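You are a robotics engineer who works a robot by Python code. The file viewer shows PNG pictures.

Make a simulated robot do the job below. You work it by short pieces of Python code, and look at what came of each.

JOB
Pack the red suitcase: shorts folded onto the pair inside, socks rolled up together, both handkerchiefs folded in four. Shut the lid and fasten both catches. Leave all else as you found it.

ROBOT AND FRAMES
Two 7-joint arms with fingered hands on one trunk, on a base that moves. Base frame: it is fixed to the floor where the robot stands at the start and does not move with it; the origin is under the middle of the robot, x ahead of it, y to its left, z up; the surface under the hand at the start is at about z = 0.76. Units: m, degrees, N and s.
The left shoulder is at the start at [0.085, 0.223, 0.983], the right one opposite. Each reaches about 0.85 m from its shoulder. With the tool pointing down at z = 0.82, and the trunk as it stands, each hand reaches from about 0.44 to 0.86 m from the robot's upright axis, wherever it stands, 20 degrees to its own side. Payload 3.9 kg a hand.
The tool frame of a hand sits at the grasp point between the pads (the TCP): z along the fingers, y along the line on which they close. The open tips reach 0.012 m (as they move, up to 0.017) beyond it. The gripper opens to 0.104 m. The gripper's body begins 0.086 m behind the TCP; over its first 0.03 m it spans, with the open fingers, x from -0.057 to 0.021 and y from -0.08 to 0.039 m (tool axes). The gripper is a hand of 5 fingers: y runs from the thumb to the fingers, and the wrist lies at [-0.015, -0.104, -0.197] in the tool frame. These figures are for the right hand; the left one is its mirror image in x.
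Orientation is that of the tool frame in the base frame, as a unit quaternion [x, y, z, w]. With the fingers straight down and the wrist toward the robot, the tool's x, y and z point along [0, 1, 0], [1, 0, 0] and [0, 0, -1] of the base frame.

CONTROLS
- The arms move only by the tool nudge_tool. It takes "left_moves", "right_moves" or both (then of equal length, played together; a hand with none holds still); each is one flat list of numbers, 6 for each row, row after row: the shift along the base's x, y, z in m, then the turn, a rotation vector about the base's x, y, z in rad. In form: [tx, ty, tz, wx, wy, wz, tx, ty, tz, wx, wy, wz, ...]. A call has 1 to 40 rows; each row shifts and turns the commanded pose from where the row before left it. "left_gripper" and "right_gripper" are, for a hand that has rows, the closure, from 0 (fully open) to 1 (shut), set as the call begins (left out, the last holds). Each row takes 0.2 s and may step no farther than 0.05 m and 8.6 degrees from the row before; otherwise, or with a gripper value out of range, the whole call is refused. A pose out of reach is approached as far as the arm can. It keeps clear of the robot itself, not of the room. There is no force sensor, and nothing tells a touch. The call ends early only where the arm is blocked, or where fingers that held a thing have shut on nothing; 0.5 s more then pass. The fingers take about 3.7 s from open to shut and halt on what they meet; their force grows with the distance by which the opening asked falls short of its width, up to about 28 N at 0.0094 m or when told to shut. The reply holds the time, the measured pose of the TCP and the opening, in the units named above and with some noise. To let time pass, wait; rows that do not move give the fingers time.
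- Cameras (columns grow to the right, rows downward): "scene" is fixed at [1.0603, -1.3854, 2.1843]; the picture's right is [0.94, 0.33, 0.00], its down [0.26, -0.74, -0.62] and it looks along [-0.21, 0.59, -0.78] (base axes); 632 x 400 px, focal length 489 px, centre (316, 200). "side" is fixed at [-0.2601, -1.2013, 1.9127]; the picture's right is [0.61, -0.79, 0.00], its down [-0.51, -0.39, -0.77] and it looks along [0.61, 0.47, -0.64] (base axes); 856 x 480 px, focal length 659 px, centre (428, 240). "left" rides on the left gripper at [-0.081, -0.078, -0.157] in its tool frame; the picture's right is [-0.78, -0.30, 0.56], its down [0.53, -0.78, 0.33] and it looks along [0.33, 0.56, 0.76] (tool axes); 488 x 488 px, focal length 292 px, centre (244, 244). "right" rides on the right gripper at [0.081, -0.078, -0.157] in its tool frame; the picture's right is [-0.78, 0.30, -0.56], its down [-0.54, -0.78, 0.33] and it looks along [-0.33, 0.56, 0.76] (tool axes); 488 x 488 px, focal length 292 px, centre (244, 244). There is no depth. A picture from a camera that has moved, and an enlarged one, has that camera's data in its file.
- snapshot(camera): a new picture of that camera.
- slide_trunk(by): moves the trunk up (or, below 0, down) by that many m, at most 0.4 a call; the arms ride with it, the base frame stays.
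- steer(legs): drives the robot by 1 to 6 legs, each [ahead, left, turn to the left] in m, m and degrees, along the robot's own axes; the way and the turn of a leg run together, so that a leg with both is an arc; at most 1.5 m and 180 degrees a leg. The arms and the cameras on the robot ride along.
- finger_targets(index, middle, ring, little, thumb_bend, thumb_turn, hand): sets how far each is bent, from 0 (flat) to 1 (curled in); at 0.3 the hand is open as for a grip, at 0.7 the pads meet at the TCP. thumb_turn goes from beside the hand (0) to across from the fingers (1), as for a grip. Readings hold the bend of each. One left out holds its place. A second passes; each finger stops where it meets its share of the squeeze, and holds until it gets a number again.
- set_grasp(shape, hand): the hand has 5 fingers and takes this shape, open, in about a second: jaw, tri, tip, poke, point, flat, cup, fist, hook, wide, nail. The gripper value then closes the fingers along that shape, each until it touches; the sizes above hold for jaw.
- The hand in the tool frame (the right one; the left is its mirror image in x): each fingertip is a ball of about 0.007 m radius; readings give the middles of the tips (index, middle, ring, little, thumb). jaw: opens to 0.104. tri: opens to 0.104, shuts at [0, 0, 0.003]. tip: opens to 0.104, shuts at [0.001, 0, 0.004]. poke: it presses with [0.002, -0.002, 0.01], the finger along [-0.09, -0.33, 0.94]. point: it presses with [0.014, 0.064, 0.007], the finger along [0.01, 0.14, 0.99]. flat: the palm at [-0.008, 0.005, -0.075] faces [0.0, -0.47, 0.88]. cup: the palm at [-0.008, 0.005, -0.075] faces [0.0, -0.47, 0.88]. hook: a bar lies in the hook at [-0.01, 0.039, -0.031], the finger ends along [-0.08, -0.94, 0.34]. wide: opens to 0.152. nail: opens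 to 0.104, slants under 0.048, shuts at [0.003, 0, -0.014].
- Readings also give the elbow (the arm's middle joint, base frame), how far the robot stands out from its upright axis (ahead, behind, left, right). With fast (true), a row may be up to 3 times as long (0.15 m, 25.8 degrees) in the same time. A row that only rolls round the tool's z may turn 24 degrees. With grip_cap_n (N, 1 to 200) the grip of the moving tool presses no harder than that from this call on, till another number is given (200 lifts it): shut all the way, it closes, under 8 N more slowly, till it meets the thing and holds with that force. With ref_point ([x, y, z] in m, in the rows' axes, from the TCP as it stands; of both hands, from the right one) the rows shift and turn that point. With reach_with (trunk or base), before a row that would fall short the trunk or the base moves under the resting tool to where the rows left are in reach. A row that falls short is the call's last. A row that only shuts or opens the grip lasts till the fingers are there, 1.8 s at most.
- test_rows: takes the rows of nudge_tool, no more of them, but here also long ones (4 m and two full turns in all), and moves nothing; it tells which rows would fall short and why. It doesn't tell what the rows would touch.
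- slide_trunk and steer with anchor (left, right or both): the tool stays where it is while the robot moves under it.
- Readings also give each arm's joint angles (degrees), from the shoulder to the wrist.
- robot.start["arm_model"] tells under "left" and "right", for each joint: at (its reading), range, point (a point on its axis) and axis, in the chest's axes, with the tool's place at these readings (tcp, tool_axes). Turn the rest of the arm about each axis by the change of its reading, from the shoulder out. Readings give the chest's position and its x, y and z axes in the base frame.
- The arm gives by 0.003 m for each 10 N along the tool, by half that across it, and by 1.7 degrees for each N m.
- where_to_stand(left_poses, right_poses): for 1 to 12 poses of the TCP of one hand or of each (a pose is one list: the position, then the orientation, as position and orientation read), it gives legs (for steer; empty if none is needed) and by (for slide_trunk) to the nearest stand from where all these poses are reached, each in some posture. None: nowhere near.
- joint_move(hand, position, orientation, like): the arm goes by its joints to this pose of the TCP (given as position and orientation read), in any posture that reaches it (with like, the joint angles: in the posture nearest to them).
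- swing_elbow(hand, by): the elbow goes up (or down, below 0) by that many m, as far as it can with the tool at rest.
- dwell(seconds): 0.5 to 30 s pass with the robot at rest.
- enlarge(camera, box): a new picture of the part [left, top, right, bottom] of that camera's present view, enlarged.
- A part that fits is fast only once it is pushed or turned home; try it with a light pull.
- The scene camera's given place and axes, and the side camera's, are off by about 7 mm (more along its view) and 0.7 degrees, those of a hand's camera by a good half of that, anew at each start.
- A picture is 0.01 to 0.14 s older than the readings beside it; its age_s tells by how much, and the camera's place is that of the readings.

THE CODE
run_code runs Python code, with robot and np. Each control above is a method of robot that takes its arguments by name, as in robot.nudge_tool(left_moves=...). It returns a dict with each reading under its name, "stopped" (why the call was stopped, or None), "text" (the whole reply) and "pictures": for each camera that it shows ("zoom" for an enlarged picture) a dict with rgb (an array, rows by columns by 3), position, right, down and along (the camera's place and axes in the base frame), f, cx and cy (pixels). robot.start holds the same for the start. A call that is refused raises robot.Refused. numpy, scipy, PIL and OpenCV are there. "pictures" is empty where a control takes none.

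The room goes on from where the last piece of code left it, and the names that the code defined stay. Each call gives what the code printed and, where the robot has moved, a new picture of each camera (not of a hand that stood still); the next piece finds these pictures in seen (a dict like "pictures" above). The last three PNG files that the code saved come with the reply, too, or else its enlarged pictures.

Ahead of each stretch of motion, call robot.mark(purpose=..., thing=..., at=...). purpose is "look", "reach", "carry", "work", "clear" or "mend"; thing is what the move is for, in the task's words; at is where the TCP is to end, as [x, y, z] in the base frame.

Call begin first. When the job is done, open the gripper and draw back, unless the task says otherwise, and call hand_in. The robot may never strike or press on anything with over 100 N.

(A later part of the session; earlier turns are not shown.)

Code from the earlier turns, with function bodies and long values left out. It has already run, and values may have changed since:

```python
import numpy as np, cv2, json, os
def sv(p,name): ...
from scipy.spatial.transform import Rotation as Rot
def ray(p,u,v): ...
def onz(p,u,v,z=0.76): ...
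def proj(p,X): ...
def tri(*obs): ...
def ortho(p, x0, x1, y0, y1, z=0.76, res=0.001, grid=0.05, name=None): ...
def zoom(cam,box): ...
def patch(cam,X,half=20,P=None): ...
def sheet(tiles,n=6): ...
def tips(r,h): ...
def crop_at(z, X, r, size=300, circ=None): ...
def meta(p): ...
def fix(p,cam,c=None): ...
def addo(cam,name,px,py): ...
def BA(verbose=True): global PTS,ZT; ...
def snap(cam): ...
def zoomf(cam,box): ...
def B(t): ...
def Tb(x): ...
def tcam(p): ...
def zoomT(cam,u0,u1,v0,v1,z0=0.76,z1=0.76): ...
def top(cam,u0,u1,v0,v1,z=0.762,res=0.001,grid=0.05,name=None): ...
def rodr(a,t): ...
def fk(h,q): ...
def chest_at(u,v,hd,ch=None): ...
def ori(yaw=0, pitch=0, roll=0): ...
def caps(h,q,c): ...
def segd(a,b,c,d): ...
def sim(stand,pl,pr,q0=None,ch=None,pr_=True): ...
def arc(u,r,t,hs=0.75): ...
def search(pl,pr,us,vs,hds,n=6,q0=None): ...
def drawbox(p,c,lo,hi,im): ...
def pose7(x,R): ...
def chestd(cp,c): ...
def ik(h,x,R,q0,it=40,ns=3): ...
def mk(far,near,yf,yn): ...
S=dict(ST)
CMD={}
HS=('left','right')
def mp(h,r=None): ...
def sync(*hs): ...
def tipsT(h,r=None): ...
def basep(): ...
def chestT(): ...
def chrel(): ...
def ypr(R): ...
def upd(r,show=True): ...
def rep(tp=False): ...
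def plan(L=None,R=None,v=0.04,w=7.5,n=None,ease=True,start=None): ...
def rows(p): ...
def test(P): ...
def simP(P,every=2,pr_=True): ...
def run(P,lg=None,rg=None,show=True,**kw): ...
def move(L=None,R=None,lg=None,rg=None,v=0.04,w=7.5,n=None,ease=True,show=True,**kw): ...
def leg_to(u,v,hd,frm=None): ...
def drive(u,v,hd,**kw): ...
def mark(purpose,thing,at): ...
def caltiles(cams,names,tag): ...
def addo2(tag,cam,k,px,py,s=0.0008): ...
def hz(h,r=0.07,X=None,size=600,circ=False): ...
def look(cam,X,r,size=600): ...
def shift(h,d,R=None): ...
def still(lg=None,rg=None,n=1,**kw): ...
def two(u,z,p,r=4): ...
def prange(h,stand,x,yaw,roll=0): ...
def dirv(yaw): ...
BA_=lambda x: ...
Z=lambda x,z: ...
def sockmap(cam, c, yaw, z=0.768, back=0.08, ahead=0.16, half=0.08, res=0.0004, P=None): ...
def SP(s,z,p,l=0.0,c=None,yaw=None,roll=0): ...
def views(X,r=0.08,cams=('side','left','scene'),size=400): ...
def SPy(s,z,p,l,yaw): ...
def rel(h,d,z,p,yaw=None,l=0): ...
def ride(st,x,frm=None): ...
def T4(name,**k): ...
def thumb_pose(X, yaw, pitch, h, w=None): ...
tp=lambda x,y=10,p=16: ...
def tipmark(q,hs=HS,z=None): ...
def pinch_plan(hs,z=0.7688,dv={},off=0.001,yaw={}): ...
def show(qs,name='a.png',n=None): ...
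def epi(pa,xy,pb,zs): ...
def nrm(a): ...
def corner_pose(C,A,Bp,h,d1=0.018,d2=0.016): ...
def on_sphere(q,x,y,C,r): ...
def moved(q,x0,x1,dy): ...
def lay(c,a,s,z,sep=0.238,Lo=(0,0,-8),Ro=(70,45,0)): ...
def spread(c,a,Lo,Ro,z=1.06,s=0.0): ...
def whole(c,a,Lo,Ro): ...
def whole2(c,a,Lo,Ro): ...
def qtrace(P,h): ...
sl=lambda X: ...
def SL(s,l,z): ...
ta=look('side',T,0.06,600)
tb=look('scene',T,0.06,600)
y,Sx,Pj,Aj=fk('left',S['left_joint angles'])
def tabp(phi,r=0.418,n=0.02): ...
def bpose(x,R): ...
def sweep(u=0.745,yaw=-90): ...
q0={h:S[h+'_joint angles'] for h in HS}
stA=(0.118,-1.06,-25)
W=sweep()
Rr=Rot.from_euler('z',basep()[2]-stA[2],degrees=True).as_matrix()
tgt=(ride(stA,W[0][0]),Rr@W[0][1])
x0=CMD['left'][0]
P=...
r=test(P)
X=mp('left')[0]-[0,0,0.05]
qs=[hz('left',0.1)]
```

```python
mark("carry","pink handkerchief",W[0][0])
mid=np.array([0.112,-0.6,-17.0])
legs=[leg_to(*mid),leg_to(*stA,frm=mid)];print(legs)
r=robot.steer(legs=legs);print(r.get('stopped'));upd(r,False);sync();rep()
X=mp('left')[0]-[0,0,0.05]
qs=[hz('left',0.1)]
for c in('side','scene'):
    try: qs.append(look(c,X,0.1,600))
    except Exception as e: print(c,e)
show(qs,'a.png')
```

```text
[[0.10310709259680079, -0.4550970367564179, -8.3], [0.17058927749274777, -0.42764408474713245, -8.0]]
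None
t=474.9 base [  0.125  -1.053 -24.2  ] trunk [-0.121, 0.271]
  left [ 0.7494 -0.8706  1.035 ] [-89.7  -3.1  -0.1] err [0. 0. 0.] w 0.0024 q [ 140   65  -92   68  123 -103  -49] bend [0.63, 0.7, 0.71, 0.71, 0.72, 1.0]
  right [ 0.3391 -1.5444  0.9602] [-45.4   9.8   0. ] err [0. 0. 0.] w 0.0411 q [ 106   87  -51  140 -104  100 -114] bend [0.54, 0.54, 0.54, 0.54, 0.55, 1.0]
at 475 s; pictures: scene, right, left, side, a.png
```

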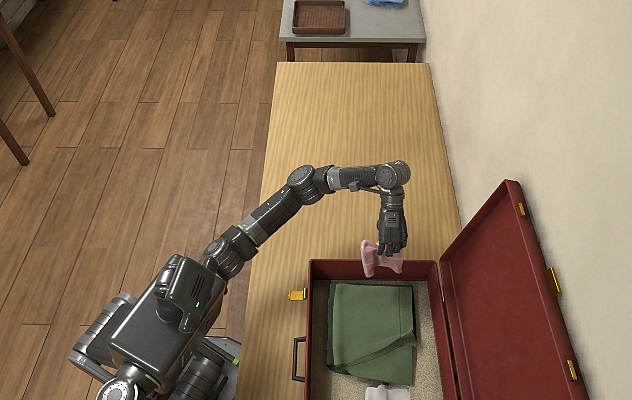

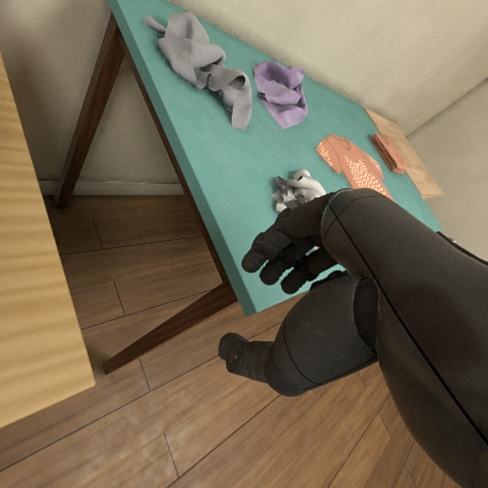

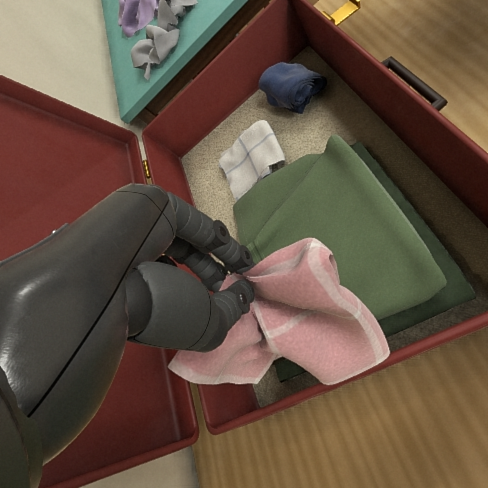

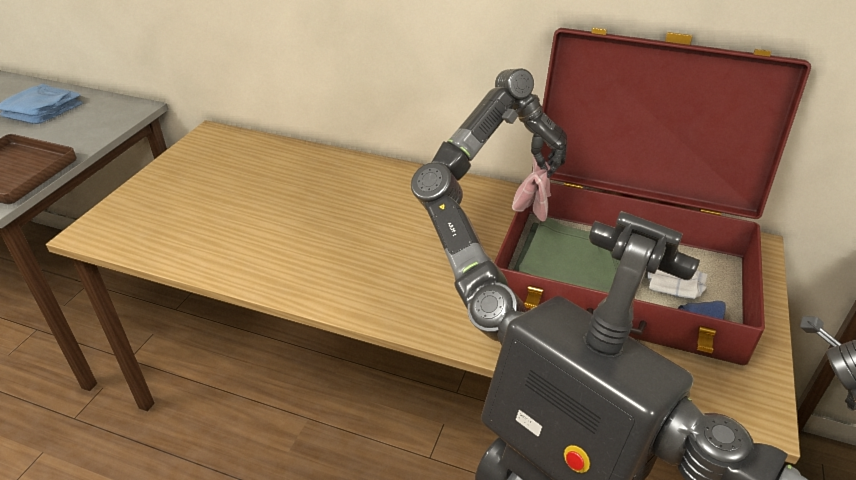

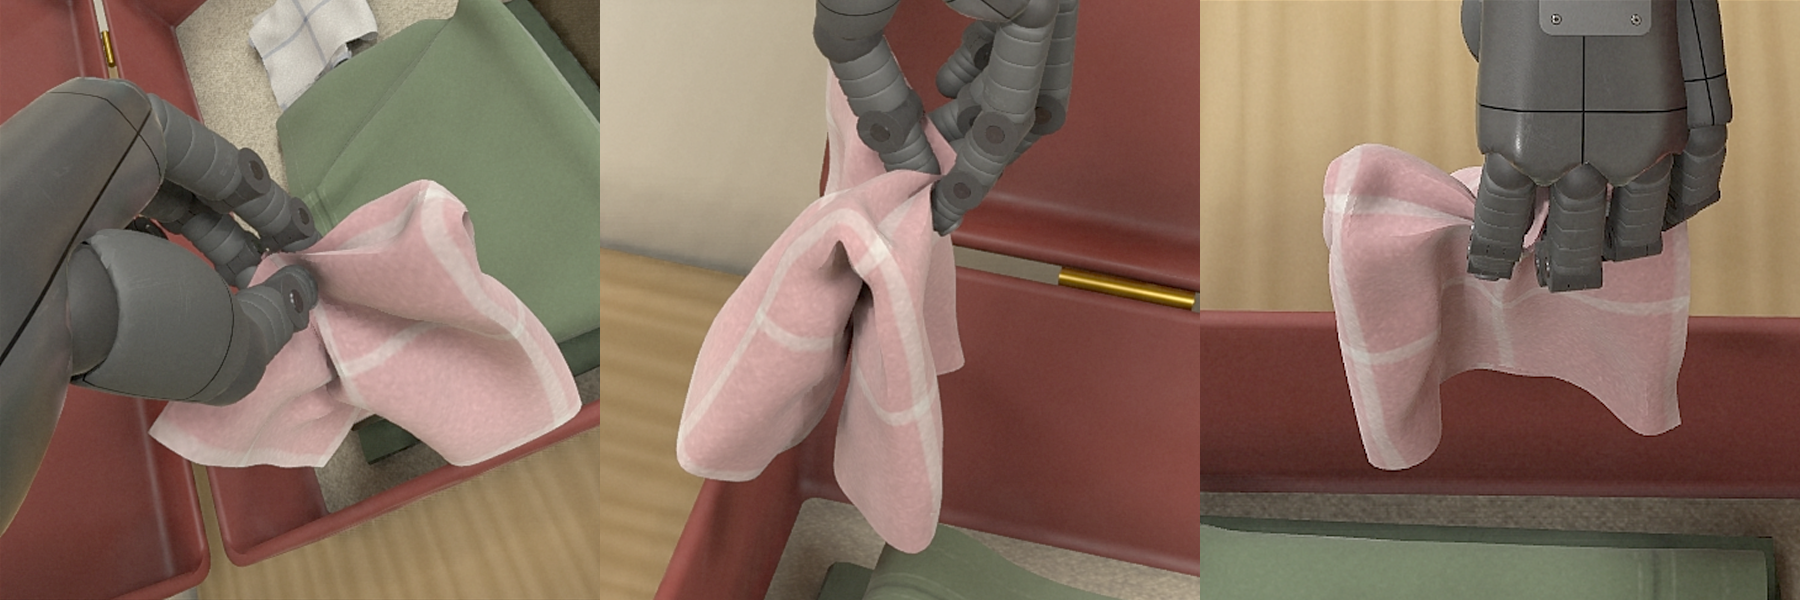

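```python
print(tri((qs[1],325,550),(qs[2],195,468)),tri((qs[1],362,368),(qs[2],480,425)))
Ls=[(np.array([0.75,v,z]),ori(-90,p,0)) for v,z,p in((-0.89,0.985,-14),(-0.915,0.935,-26),(-0.95,0.903,-33),(-1.0,0.885,-36))]
P=plan(Ls,v=0.02,w=5)
r=test(P)
if r['text'].startswith('every'):
    mark("carry","pink handkerchief",[0.75,-1.09,0.825])
    try: run(P)
    except RuntimeError as e: print(e)
X=mp('left')[0]-[0,-0.03,0.04]
qs=[hz('left',0.1)]
for c in('side','scene'):
    try: qs.append(look(c,X,0.1,600))
    except Exception as e: print(c,e)
show(qs,'a.png')
```

```text
(array([ 0.7186, -0.8932,  0.9097]), [0.001699192712187524, 0.0016991927121873653]) (array([ 0.8153, -0.8828,  0.9197]), [0.003898268445431774, 0.003898268445431683])
every row is in reach
left fingertips at the last pose, as now bent (base frame): [[1.009, -0.737, 0.873], [1.028, -0.728, 0.878], [1.043, -0.721, 0.882], [1.06, -0.724, 0.892], [1.015, -0.732, 0.885]]
t=479.2 base [  0.125  -1.054 -24.2  ] trunk [-0.121, 0.271]
  left [ 0.7498 -0.9992  0.8847] [-89.9 -35.8   0.1] err [-0.2  0.8 -0.3] w 0.0024 q [ 127   45 -104   81  106  -94  -31] bend [0.63, 0.7, 0.71, 0.71, 0.72, 1.0]
  right [ 0.3388 -1.5447  0.9602] [-45.4   9.8   0. ] err [-0.3 -0.2  0. ] w 0.0411 q [ 106   87  -51  140 -104  100 -114] bend [0.54, 0.54, 0.54, 0.54, 0.55, 1.0]
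at 479 s; pictures: scene, left, side, a.png
```

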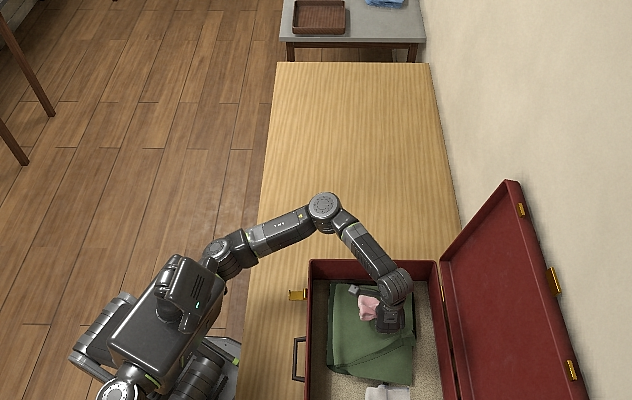

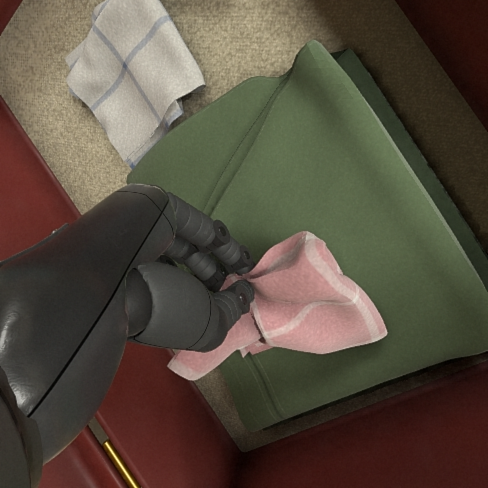

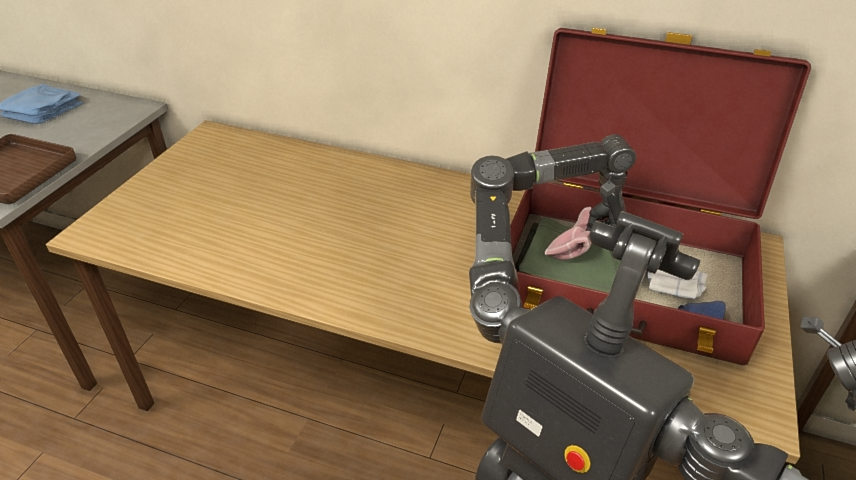

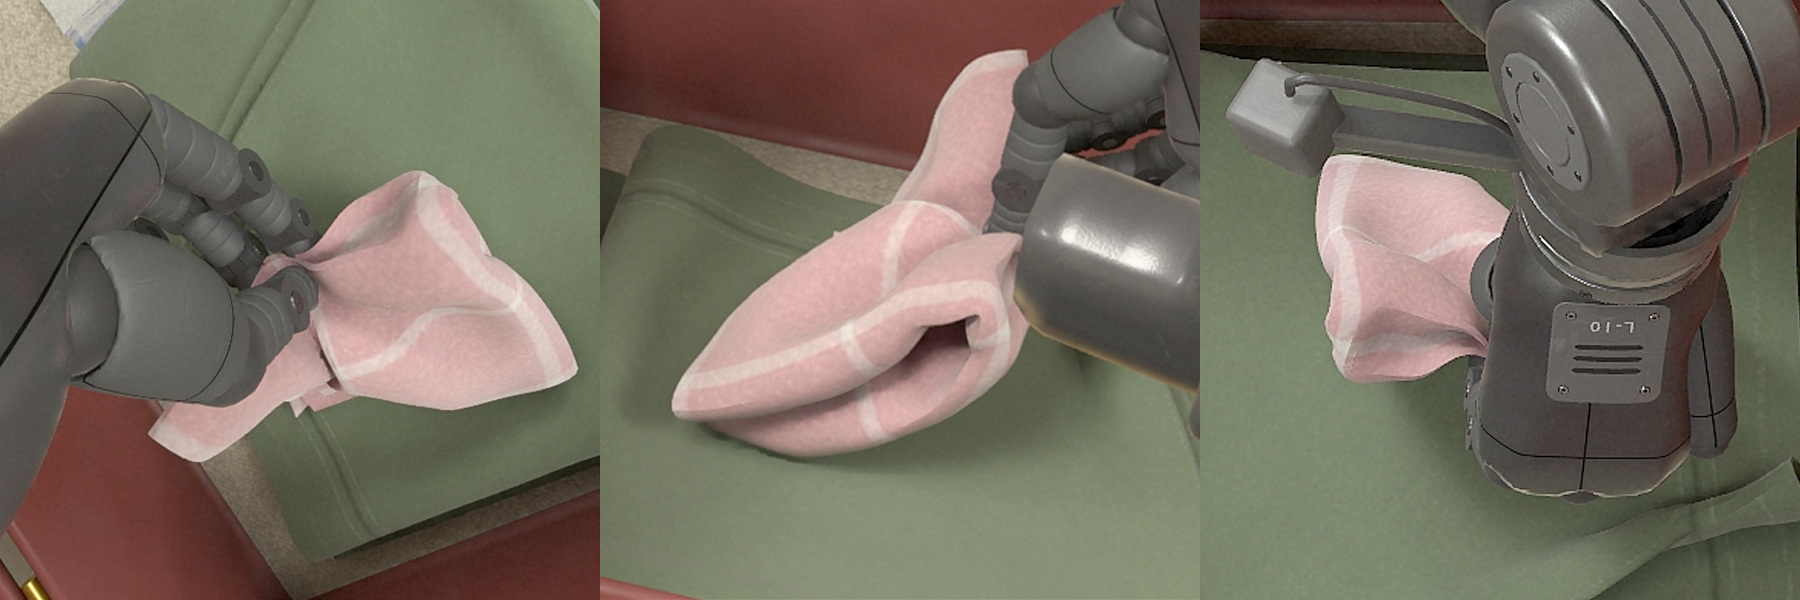

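```python
Ls=[(np.array([0.75,v,z]),ori(-90,p,0)) for v,z,p in((-1.02,0.862,-37),(-1.035,0.84,-37),(-1.045,0.824,-36))]
P=plan(Ls,v=0.012,w=5)
r=test(P)
if r['text'].startswith('every'):
    try: run(P)
    except RuntimeError as e: print(e)
X=mp('left')[0]-[0,-0.04,0.01]
qs=[hz('left',0.1)]
for c in('side','scene'):
    try: qs.append(look(c,X,0.1,600))
    except Exception as e: print(c,e)
show(qs,'a.png')
```

```text
every row is in reach
left fingertips at the last pose, as now bent (base frame): [[1.023, -0.78, 0.812], [1.042, -0.771, 0.817], [1.056, -0.764, 0.821], [1.073, -0.767, 0.831], [1.028, -0.774, 0.824]]
t=481.1 base [  0.125  -1.054 -24.2  ] trunk [-0.121, 0.271]
  left [ 0.7499 -1.0438  0.824 ] [-90.1 -36.   -0.2] err [-0.1  1.2  0. ] w 0.0024 q [ 121   39 -106   79  104  -86  -28] bend [0.63, 0.7, 0.71, 0.71, 0.72, 1.0]
  right [ 0.3386 -1.5448  0.9603] [-45.4   9.8   0.1] err [-0.4 -0.4  0.1] w 0.0411 q [ 106   87  -51  140 -104  101 -114] bend [0.54, 0.54, 0.54, 0.54, 0.55, 1.0]
at 481 s; pictures: scene, left, side, a.png
```

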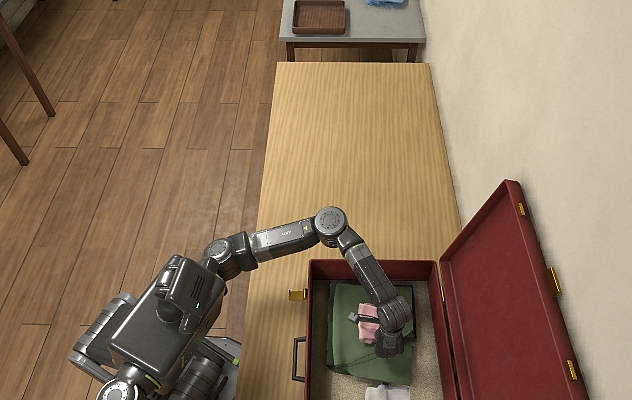

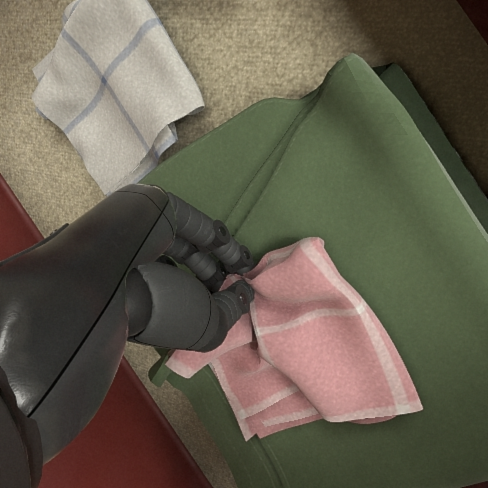

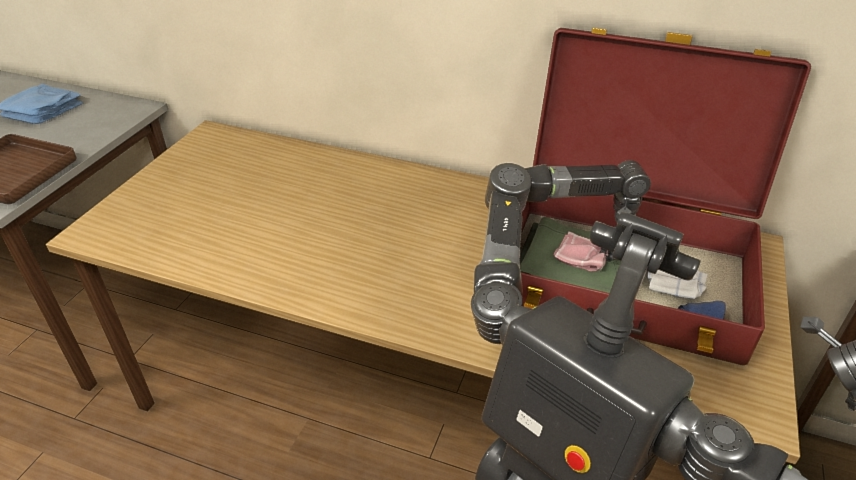

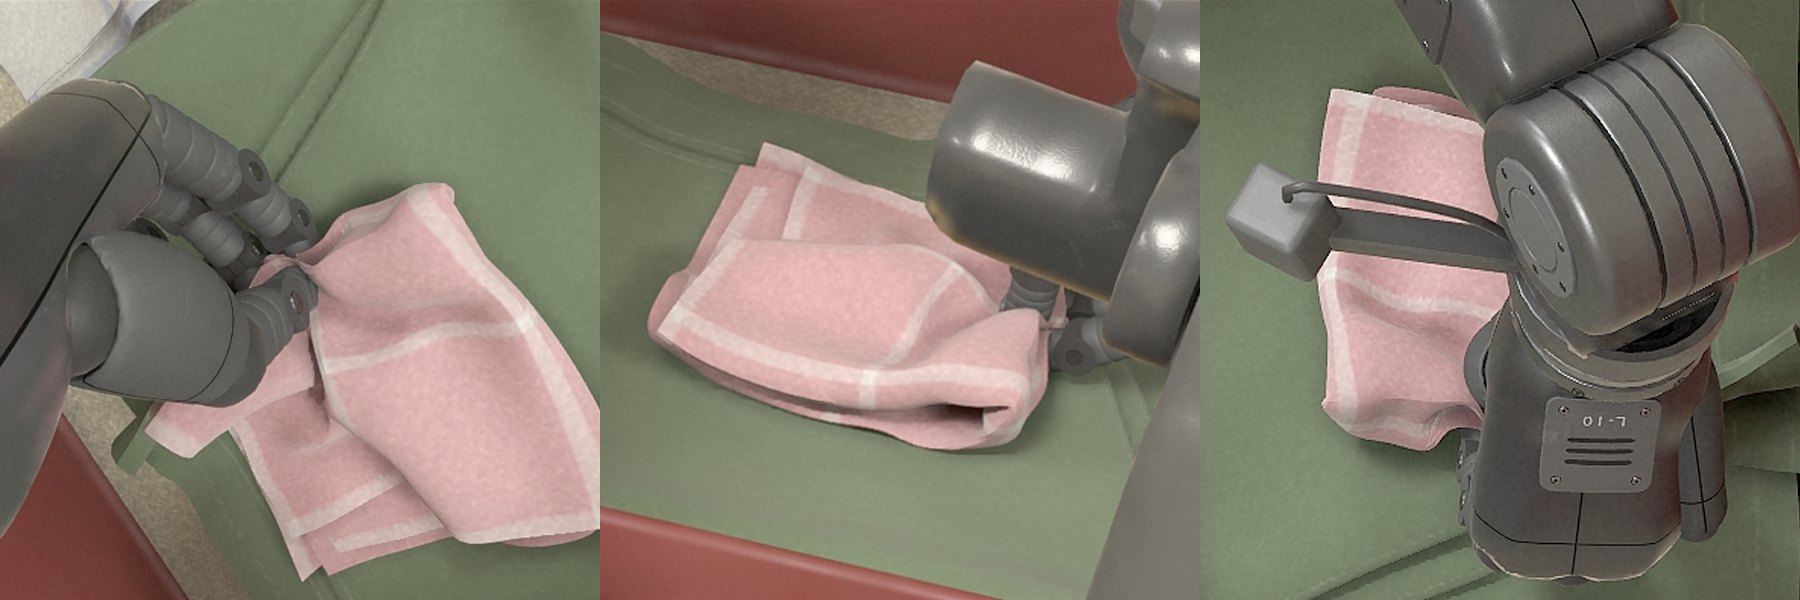

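```python
x0,R0=CMD['left']
mark("clear","pink handkerchief",x0+[0,-0.05,0.06])
d=[(0,0,0.001),(0,0,0.002),(0,-0.001,0.004),(0,-0.002,0.006),(0,-0.004,0.008),(0,-0.008,0.01),(0,-0.015,0.013),(0,-0.024,0.018),(0,-0.034,0.026),(0,-0.043,0.038),(0,-0.05,0.055)]
P={'left':[CMD['left']]+[(x0+np.array(a),R0) for a in d]}
r=test(P)
if r['text'].startswith('every'):
    try: run(P,lg=0.66)
    except RuntimeError as e: print(e)
X=np.array([0.75,-1.0,0.81])
qs=[look('left',X,0.1,600)]
for c in('side','scene'):
    try: qs.append(look(c,X,0.1,600))
    except Exception as e: print(c,e)
show(qs,'a.png')
```

```text
every row is in reach
left fingertips at the last pose, as now bent (base frame): [[1.038, -0.828, 0.867], [1.057, -0.818, 0.872], [1.071, -0.812, 0.876], [1.088, -0.815, 0.886], [1.043, -0.822, 0.879]]
t=483.8 base [  0.125  -1.054 -24.2  ] trunk [-0.121, 0.271]
  left [ 0.7492 -1.0947  0.8791] [-90.  -36.1  -0.1] err [-0.8  0.3  0.1] w 0.0363 q [ 125   30 -104   70  108  -92  -28] bend [0.56, 0.57, 0.57, 0.57, 0.56, 1.0]
  right [ 0.3384 -1.5451  0.9596] [-45.4   9.7   0.1] err [-0.7 -0.6 -0.6] w 0.0411 q [ 106   87  -51  140 -104  100 -114] bend [0.54, 0.54, 0.54, 0.54, 0.55, 1.0]
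at 484 s; pictures: scene, left, side, a.png
```

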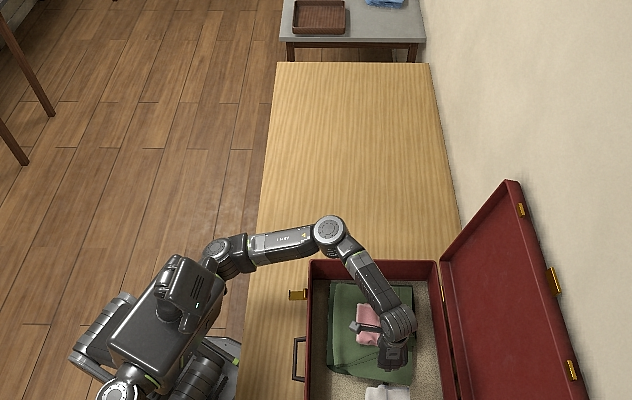

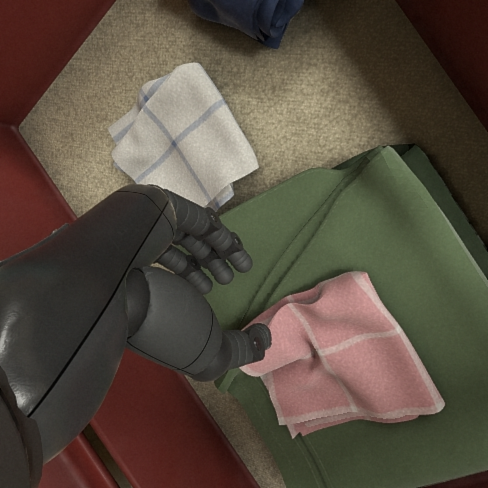

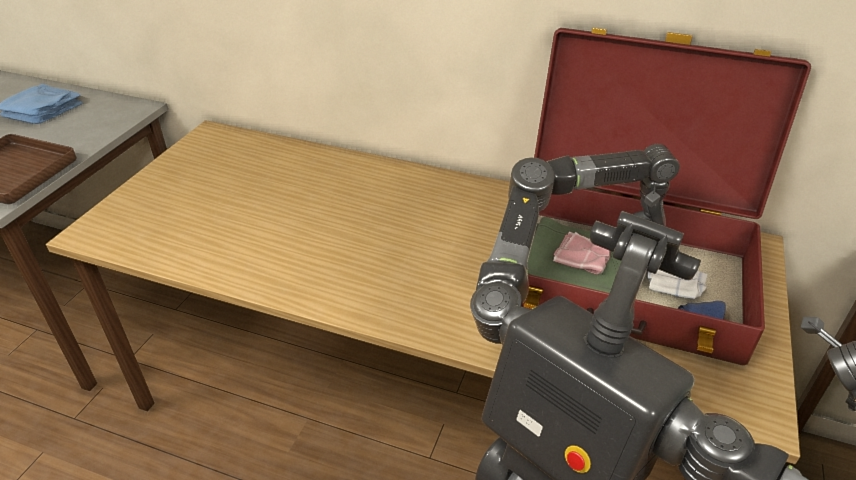

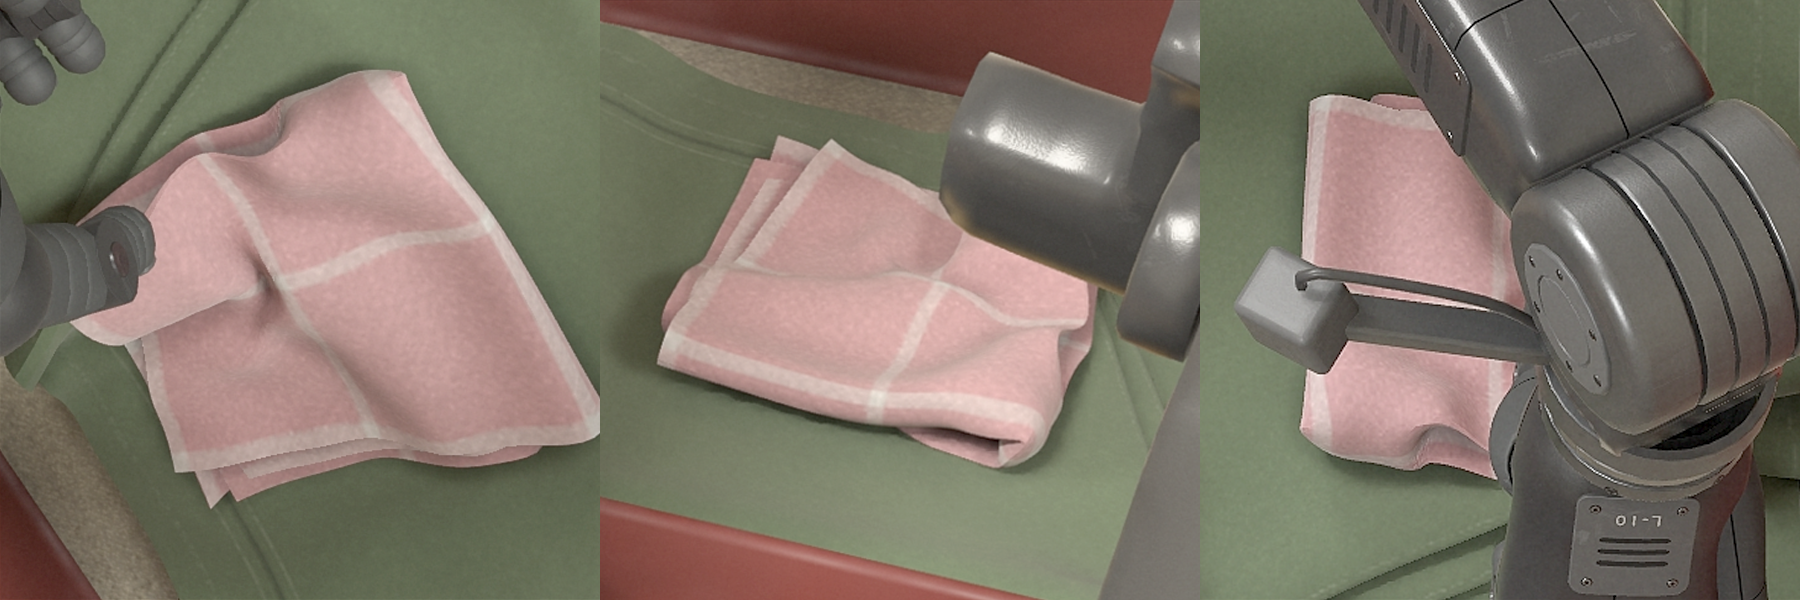

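```python
X=np.array([0.79,-1.025,0.815])
q1=look('left',X,0.06,800);q2=look('side',X,0.06,800);show([q1,q2],'a.png')
for nm,a_,b_ in (('near free corner',(598,425),(58,362)),('near fold corner',(404,73),(440,420)),('centre',(283,283),(340,283)),('top far corner',(176,470),(233,141)),('bottom far corner',(212,508),(178,137)),('near mid',(490,228),(275,405)),('mid fold top',(203,153),(482,322))):
    print(nm,tri((qs[0],*a_),(qs[1],*b_)))
print(np.round(tipsT('left'),3))
```

```text
near free corner (array([ 0.6917, -0.9293,  0.8116]), [0.0021675717859360624, 0.0021675717859358777])
near fold corner (array([ 0.6808, -1.0545,  0.83  ]), [0.0014430034470999586, 0.0014430034471000924])
centre (array([ 0.748 , -1.0123,  0.8217]), [0.0008430145906992317, 0.0008430145906991822])
top far corner (array([ 0.825 , -0.9637,  0.8119]), [0.00023897238770709725, 0.0002389723877068784])
bottom far corner (array([ 0.8219, -0.9452,  0.8111]), [0.00037063340034949974, 0.00037063340034944596])
near mid (array([ 0.6853, -1.001 ,  0.8184]), [0.0010331139364060024, 0.0010331139364061514])
mid fold top (array([ 0.7463, -1.06  ,  0.8199]), [0.0014074075817668596, 0.001407407581767086])
[[ 0.743 -1.113  0.861]
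 [ 0.76  -1.113  0.862]
 [ 0.777 -1.115  0.865]
 [ 0.791 -1.124  0.874]
 [ 0.748 -1.072  0.891]]
at 484 s; pictures: a.png
```

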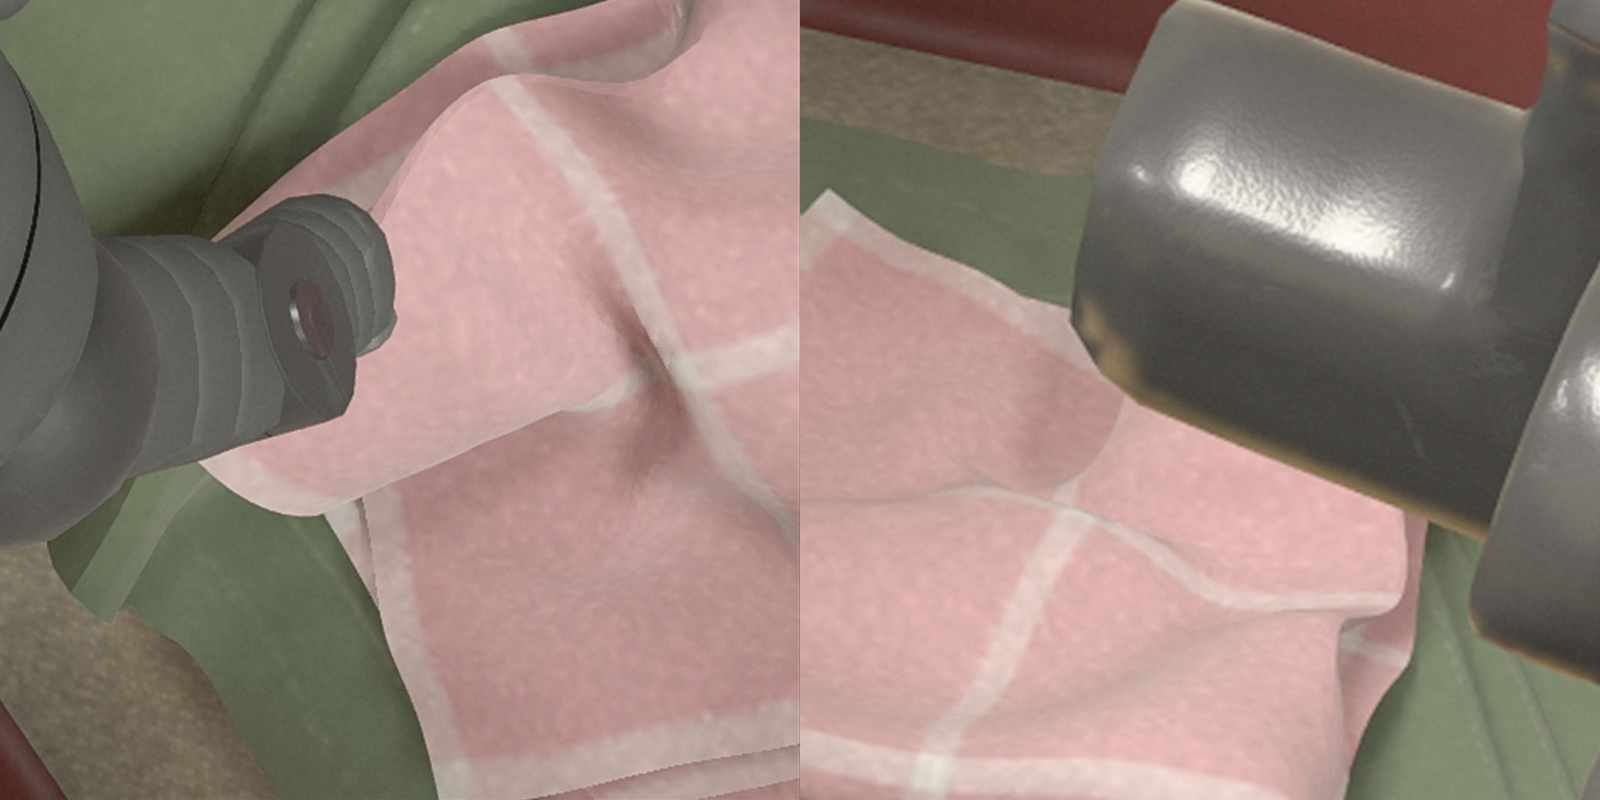

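```python
def onu(p,x,y,u):
    d=p['along']+p['right']*(x-p['cx'])/p['f']+p['down']*(y-p['cy'])/p['f'];return p['position']+d*(u-p['position'][0])/d[0]
for u in(0.805,0.815,0.825):
    print(u,np.round(onu(q1,310,515,u),3),np.round(onu(q1,200,462,u),3),np.round(onu(q1,395,490,u),3))
print('crest mid',tri((q1,565,410),(q2,325,400)))
print('fold lower',tri((q1,490,35),(q2,605,660)),'fold upper',tri((q1,503,80),(q2,597,602)))
a=look('left',[0.8,-1.03,0.82],0.09,700);show([a],'a.png')
```

```text
0.805 [ 0.805 -1.022  0.83 ] [ 0.805 -1.042  0.845] [ 0.805 -1.008  0.805]
0.815 [ 0.815 -1.014  0.813] [ 0.815 -1.036  0.83 ] [ 0.815 -1.     0.786]
0.825 [ 0.825 -1.007  0.797] [ 0.825 -1.03   0.815] [ 0.825 -0.991  0.768]
crest mid (array([ 0.7639, -1.0173,  0.8304]), [0.0026455875064498756, 0.0026455875064499545])
fold lower (array([ 0.7484, -1.0633,  0.808 ]), [0.0009061063156224765, 0.0009061063156224977]) fold upper (array([ 0.7466, -1.0601,  0.8199]), [0.0006161051458426357, 0.000616105145842821])
at 484 s; pictures: a.png
```

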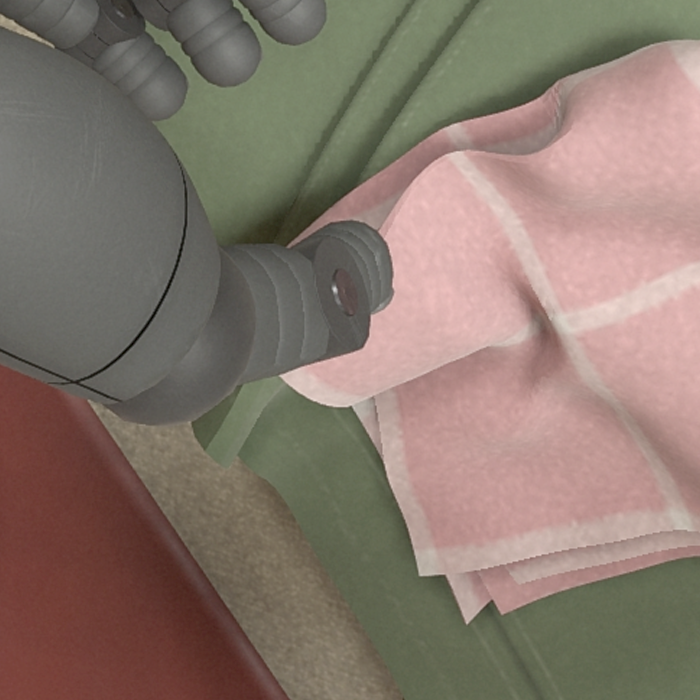

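```python
T0=np.array([0.788,-1.029,0.811])
mark("work","pink handkerchief",T0)
P=plan([(np.array([0.772,-1.055,0.875]),ori(-90,-15,0)),(Z(T0,0.85),ori(-90,-2,0)),(Z(T0,0.825),ori(-90,0,0)),(T0,ori(-90,0,0))],v=0.015,w=6)
r=test(P)
if r['text'].startswith('every'):
    run(P,lg=1-0.046/0.104)
print(np.round(tipsT('left'),3))
a=look('left',[0.78,-1.02,0.81],0.09,700);b=look('side',[0.77,-1.0,0.81],0.09,700);show([a,b],'a.png')
```

```text
every row is in reach
left fingertips at the last pose, as now bent (base frame): [[1.062, -0.769, 0.807], [1.078, -0.764, 0.808], [1.095, -0.759, 0.811], [1.109, -0.757, 0.824], [1.053, -0.719, 0.808]]
t=486.5 base [  0.125  -1.054 -24.2  ] trunk [-0.121, 0.271]
  left [ 0.788  -1.0278  0.8109] [-90.1   0.1   0.1] err [-0.   1.2 -0.1] w 0.045 q [109  58 -92  79 120 -66 -50] bend [0.52, 0.53, 0.53, 0.53, 0.54, 1.0]
  right [ 0.3389 -1.5444  0.9603] [-45.4   9.8   0. ] err [-0.2  0.1  0.1] w 0.0411 q [ 106   87  -51  140 -104  100 -114] bend [0.54, 0.54, 0.54, 0.54, 0.55, 1.0]
[[ 0.783 -1.058  0.808]
 [ 0.799 -1.058  0.808]
 [ 0.816 -1.058  0.811]
 [ 0.831 -1.06   0.824]
 [ 0.787 -0.997  0.808]]
at 486 s; pictures: scene, left, side, a.png
```

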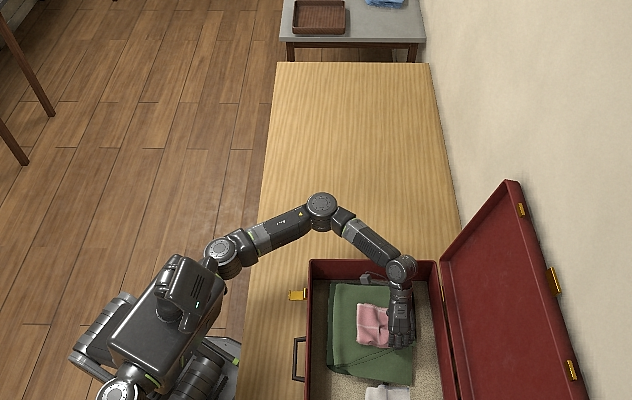

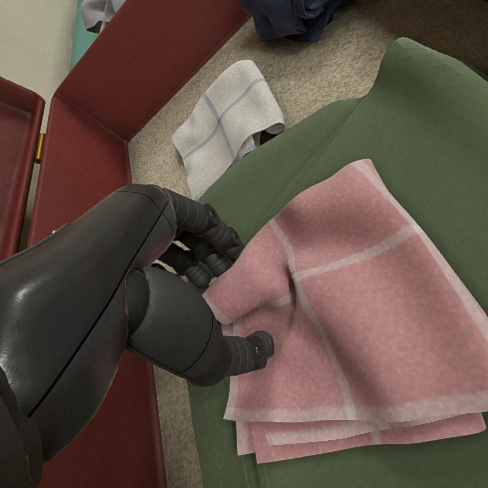

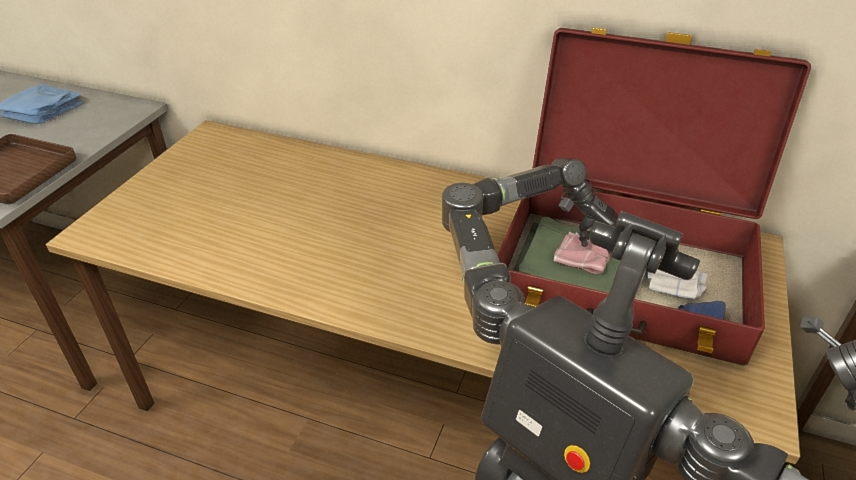

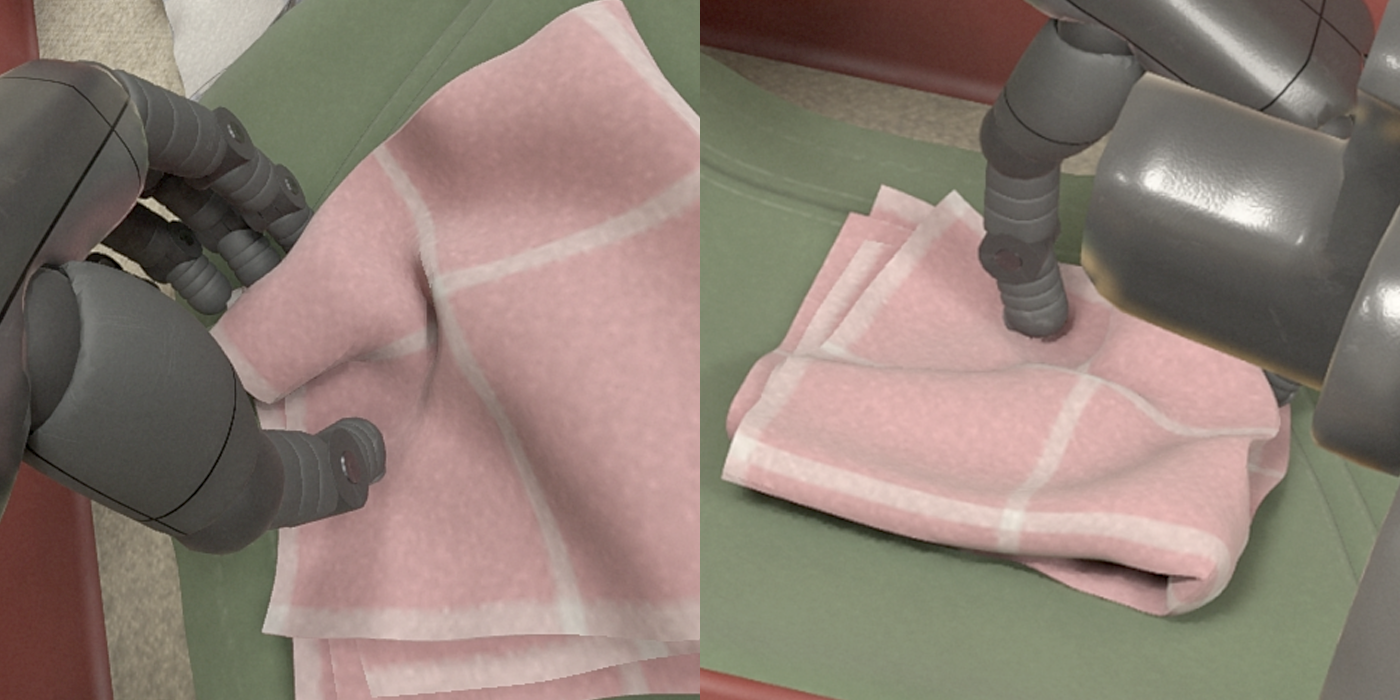

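```python
x0,R0=CMD['left']
P={'left':[CMD['left']]+[(x0+np.array([0.0,0.0105*f,-0.002*min(1,2*f)]),R0) for f in (0.25,0.5,0.75,1,1)]}
run(P,lg=1-0.066/0.104)
print(np.round(tipsT('left'),3))
a=look('left',[0.78,-1.01,0.81],0.09,700);b=look('side',[0.77,-1.0,0.81],0.09,700);show([a,b],'a.png')
```

```text
t=488.1 base [  0.125  -1.054 -24.2  ] trunk [-0.121, 0.271]
  left [ 0.7884 -1.0172  0.8094] [-90.1   0.1   0.1] err [0.4 1.3 0.4] w 0.0396 q [109  59 -92  79 120 -66 -51] bend [0.57, 0.55, 0.57, 0.58, 0.56, 1.0]
  right [ 0.3389 -1.5444  0.9603] [-45.4   9.8   0. ] err [-0.2  0.1  0.1] w 0.0411 q [ 106   87  -51  140 -104  100 -114] bend [0.54, 0.54, 0.54, 0.54, 0.55, 1.0]
[[ 0.783 -1.042  0.807]
 [ 0.8   -1.044  0.805]
 [ 0.816 -1.041  0.81 ]
 [ 0.831 -1.043  0.822]
 [ 0.788 -0.993  0.808]]
at 488 s; pictures: scene, left, side, a.png
```

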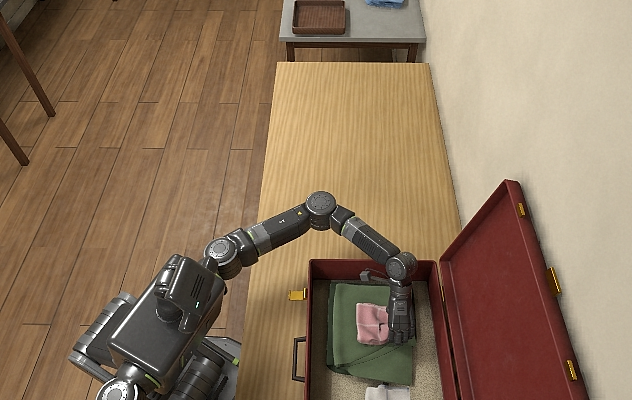

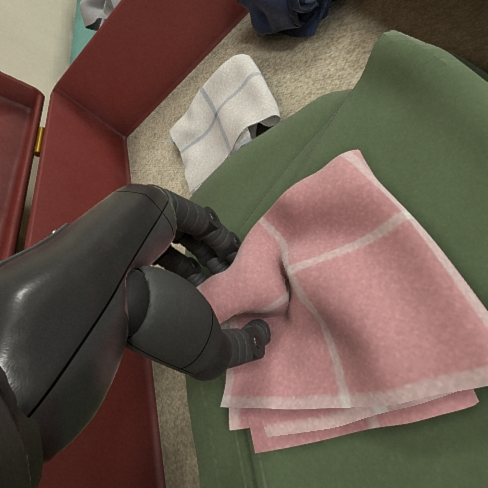

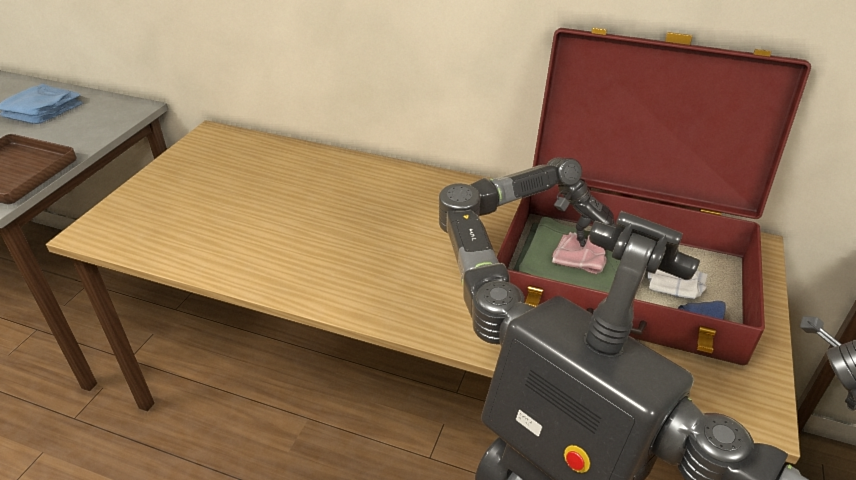

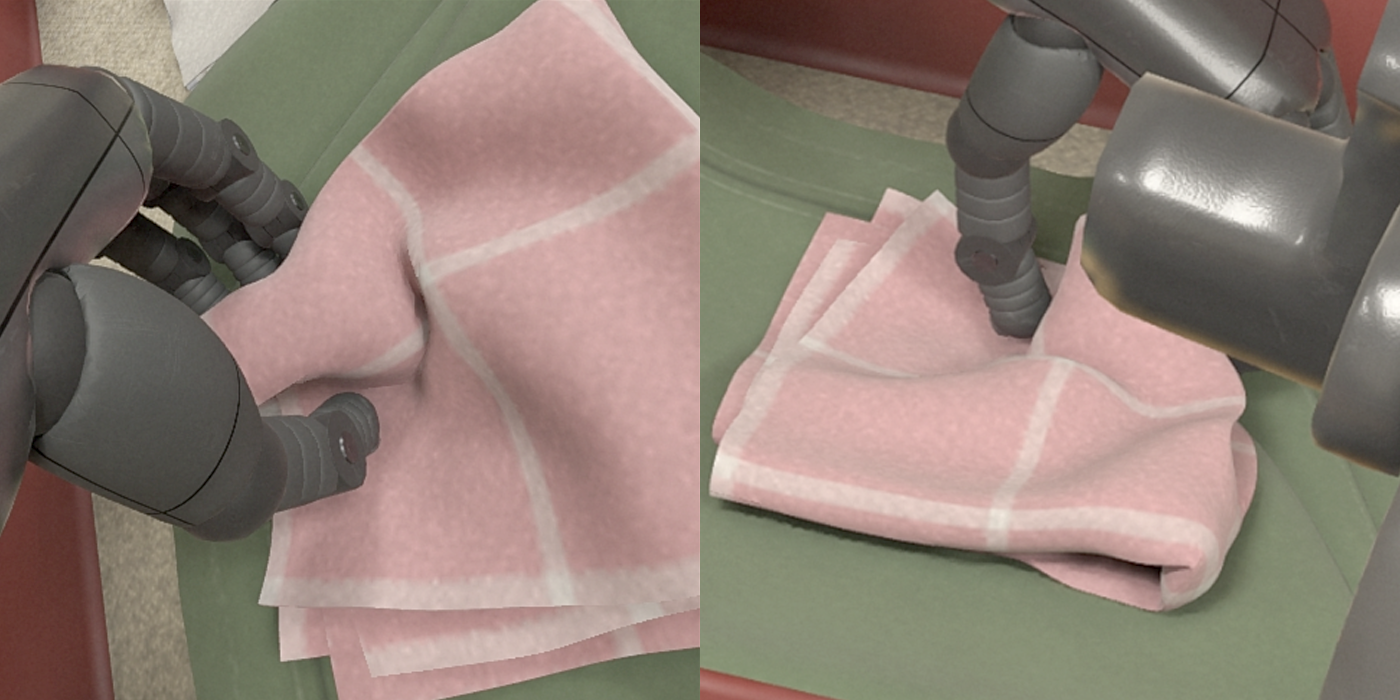

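```python
r=robot.snapshot(camera='left');print(r['text'][:1500])
print({k:v for k,v in S.items() if 'left' in k})
```

```text
taken
{'left_position': [1.0578, -0.733, 0.8094], 'left_orientation': [0.988, 0.151, 0.001, 0.001], 'left_grip_width': 0.0396, 'left_shape': 'jaw', 'left_bend': [0.57, 0.55, 0.57, 0.58, 0.56, 1.0], 'left_fingertips': [[-0.0057, 0.0253, 0.0028], [0.0118, 0.0265, 0.0044], [0.0281, 0.0237, 0.0], [0.0428, 0.0254, -0.0124], [-0.0007, -0.0241, 0.0018]], 'left_joint angles': [108.6, 59.1, -92.1, 79.4, 119.7, -66.2, -51.1], 'left_elbow': [0.761, -0.508, 0.999], 'trunk travel left (down, up)': [-0.121, 0.271], "left joints allow a turn about the tool's z of": [110.0, -220.0], 'stopped in row 3 (left hand)': 'the held thing left the tool; the commanded pose is now the measured one', 'stopped in row 1 (left hand)': 'the arm was blocked; the commanded pose is now the measured one'}
at 489 s; pictures: none, as the robot has not moved
```

```python
r=robot.dwell(seconds=0.5);print(r['text'][:1200]);upd(r,False);rep()
a=look('left',[0.78,-1.01,0.81],0.09,700);b=look('side',[0.77,-1.0,0.81],0.09,700);show([a,b],'a.png')
```

```text
time: 489.0
left_position: [1.0578, -0.7334, 0.8095]
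left_orientation: [0.988, 0.151, 0.001, 0.001]
left_grip_width: 0.0348
left_shape: jaw
left_bend: [0.57, 0.57, 0.61, 0.61, 0.57, 1.0]
left_fingertips: [[-0.0061, 0.0242, 0.0052], [0.0109, 0.0249, 0.0046], [0.0275, 0.019, -0.0007], [0.0432, 0.0221, -0.0125], [-0.0005, -0.0247, 0.0031]]
left_joint angles: [108.6, 59.1, -92.1, 79.4, 119.7, -66.2, -51.1]
left_elbow: [0.761, -0.508, 0.999]
right_position: [0.7875, -1.3711, 0.9603]
right_orientation: [0.854, 0.514, 0.044, 0.073]
right_grip_width: 0.0411
right_shape: jaw
right_bend: [0.54, 0.54, 0.54, 0.54, 0.55, 1.0]
right_fingertips: [[0.0057, 0.0276, 0.0038], [-0.0114, 0.0282, 0.0044], [-0.0289, 0.0286, 0.0003], [-0.0429, 0.0301, -0.0127], [-0.0002, -0.0276, 0.0029]]
right_joint angles: [106.1, 87.4, -50.7, 139.6, -103.9, 100.4, -114.4]
right_elbow: [0.482, -1.525, 1.001]
trunk travel left (down, up): [-0.121, 0.271]
robot x, y, heading: [0.4363, -0.9671, -6.7]
stands out: [0.66, 0.44, 0.56, 0.62]
chest position: [0.4812, -0.9718, 0.9971]
chest axes: [[0.9593, -0.1159, -0.2574], [0.12, 0.9928, 0.0003], [0.2555, -0.0312, 0.9663]]
t=489.0 base [  0.125  -1.054 -24.2  ] trunk [-0.121, 0.271]
  left [ 0.7883 -1.0175  0.8095] [-90.1   0.1   0.1] err [0.3 1.  0.5] w 0.0348 q [109  59 -92  79 120 -66 -51] bend [0.57, 0.57, 0.61, 0.61, 0.57, 1.0]
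  right [ 0.3388 -1.5444  0.9603] [-45.4   9.8   0. ] err [-0.3 -0.   0.1] w 0.0411 q [ 106   87  -51  140 -104  100 -114] bend [0.54, 0.54, 0.54, 0.54, 0.55, 1.0]
at 489 s; pictures: scene, left, side, a.png
```

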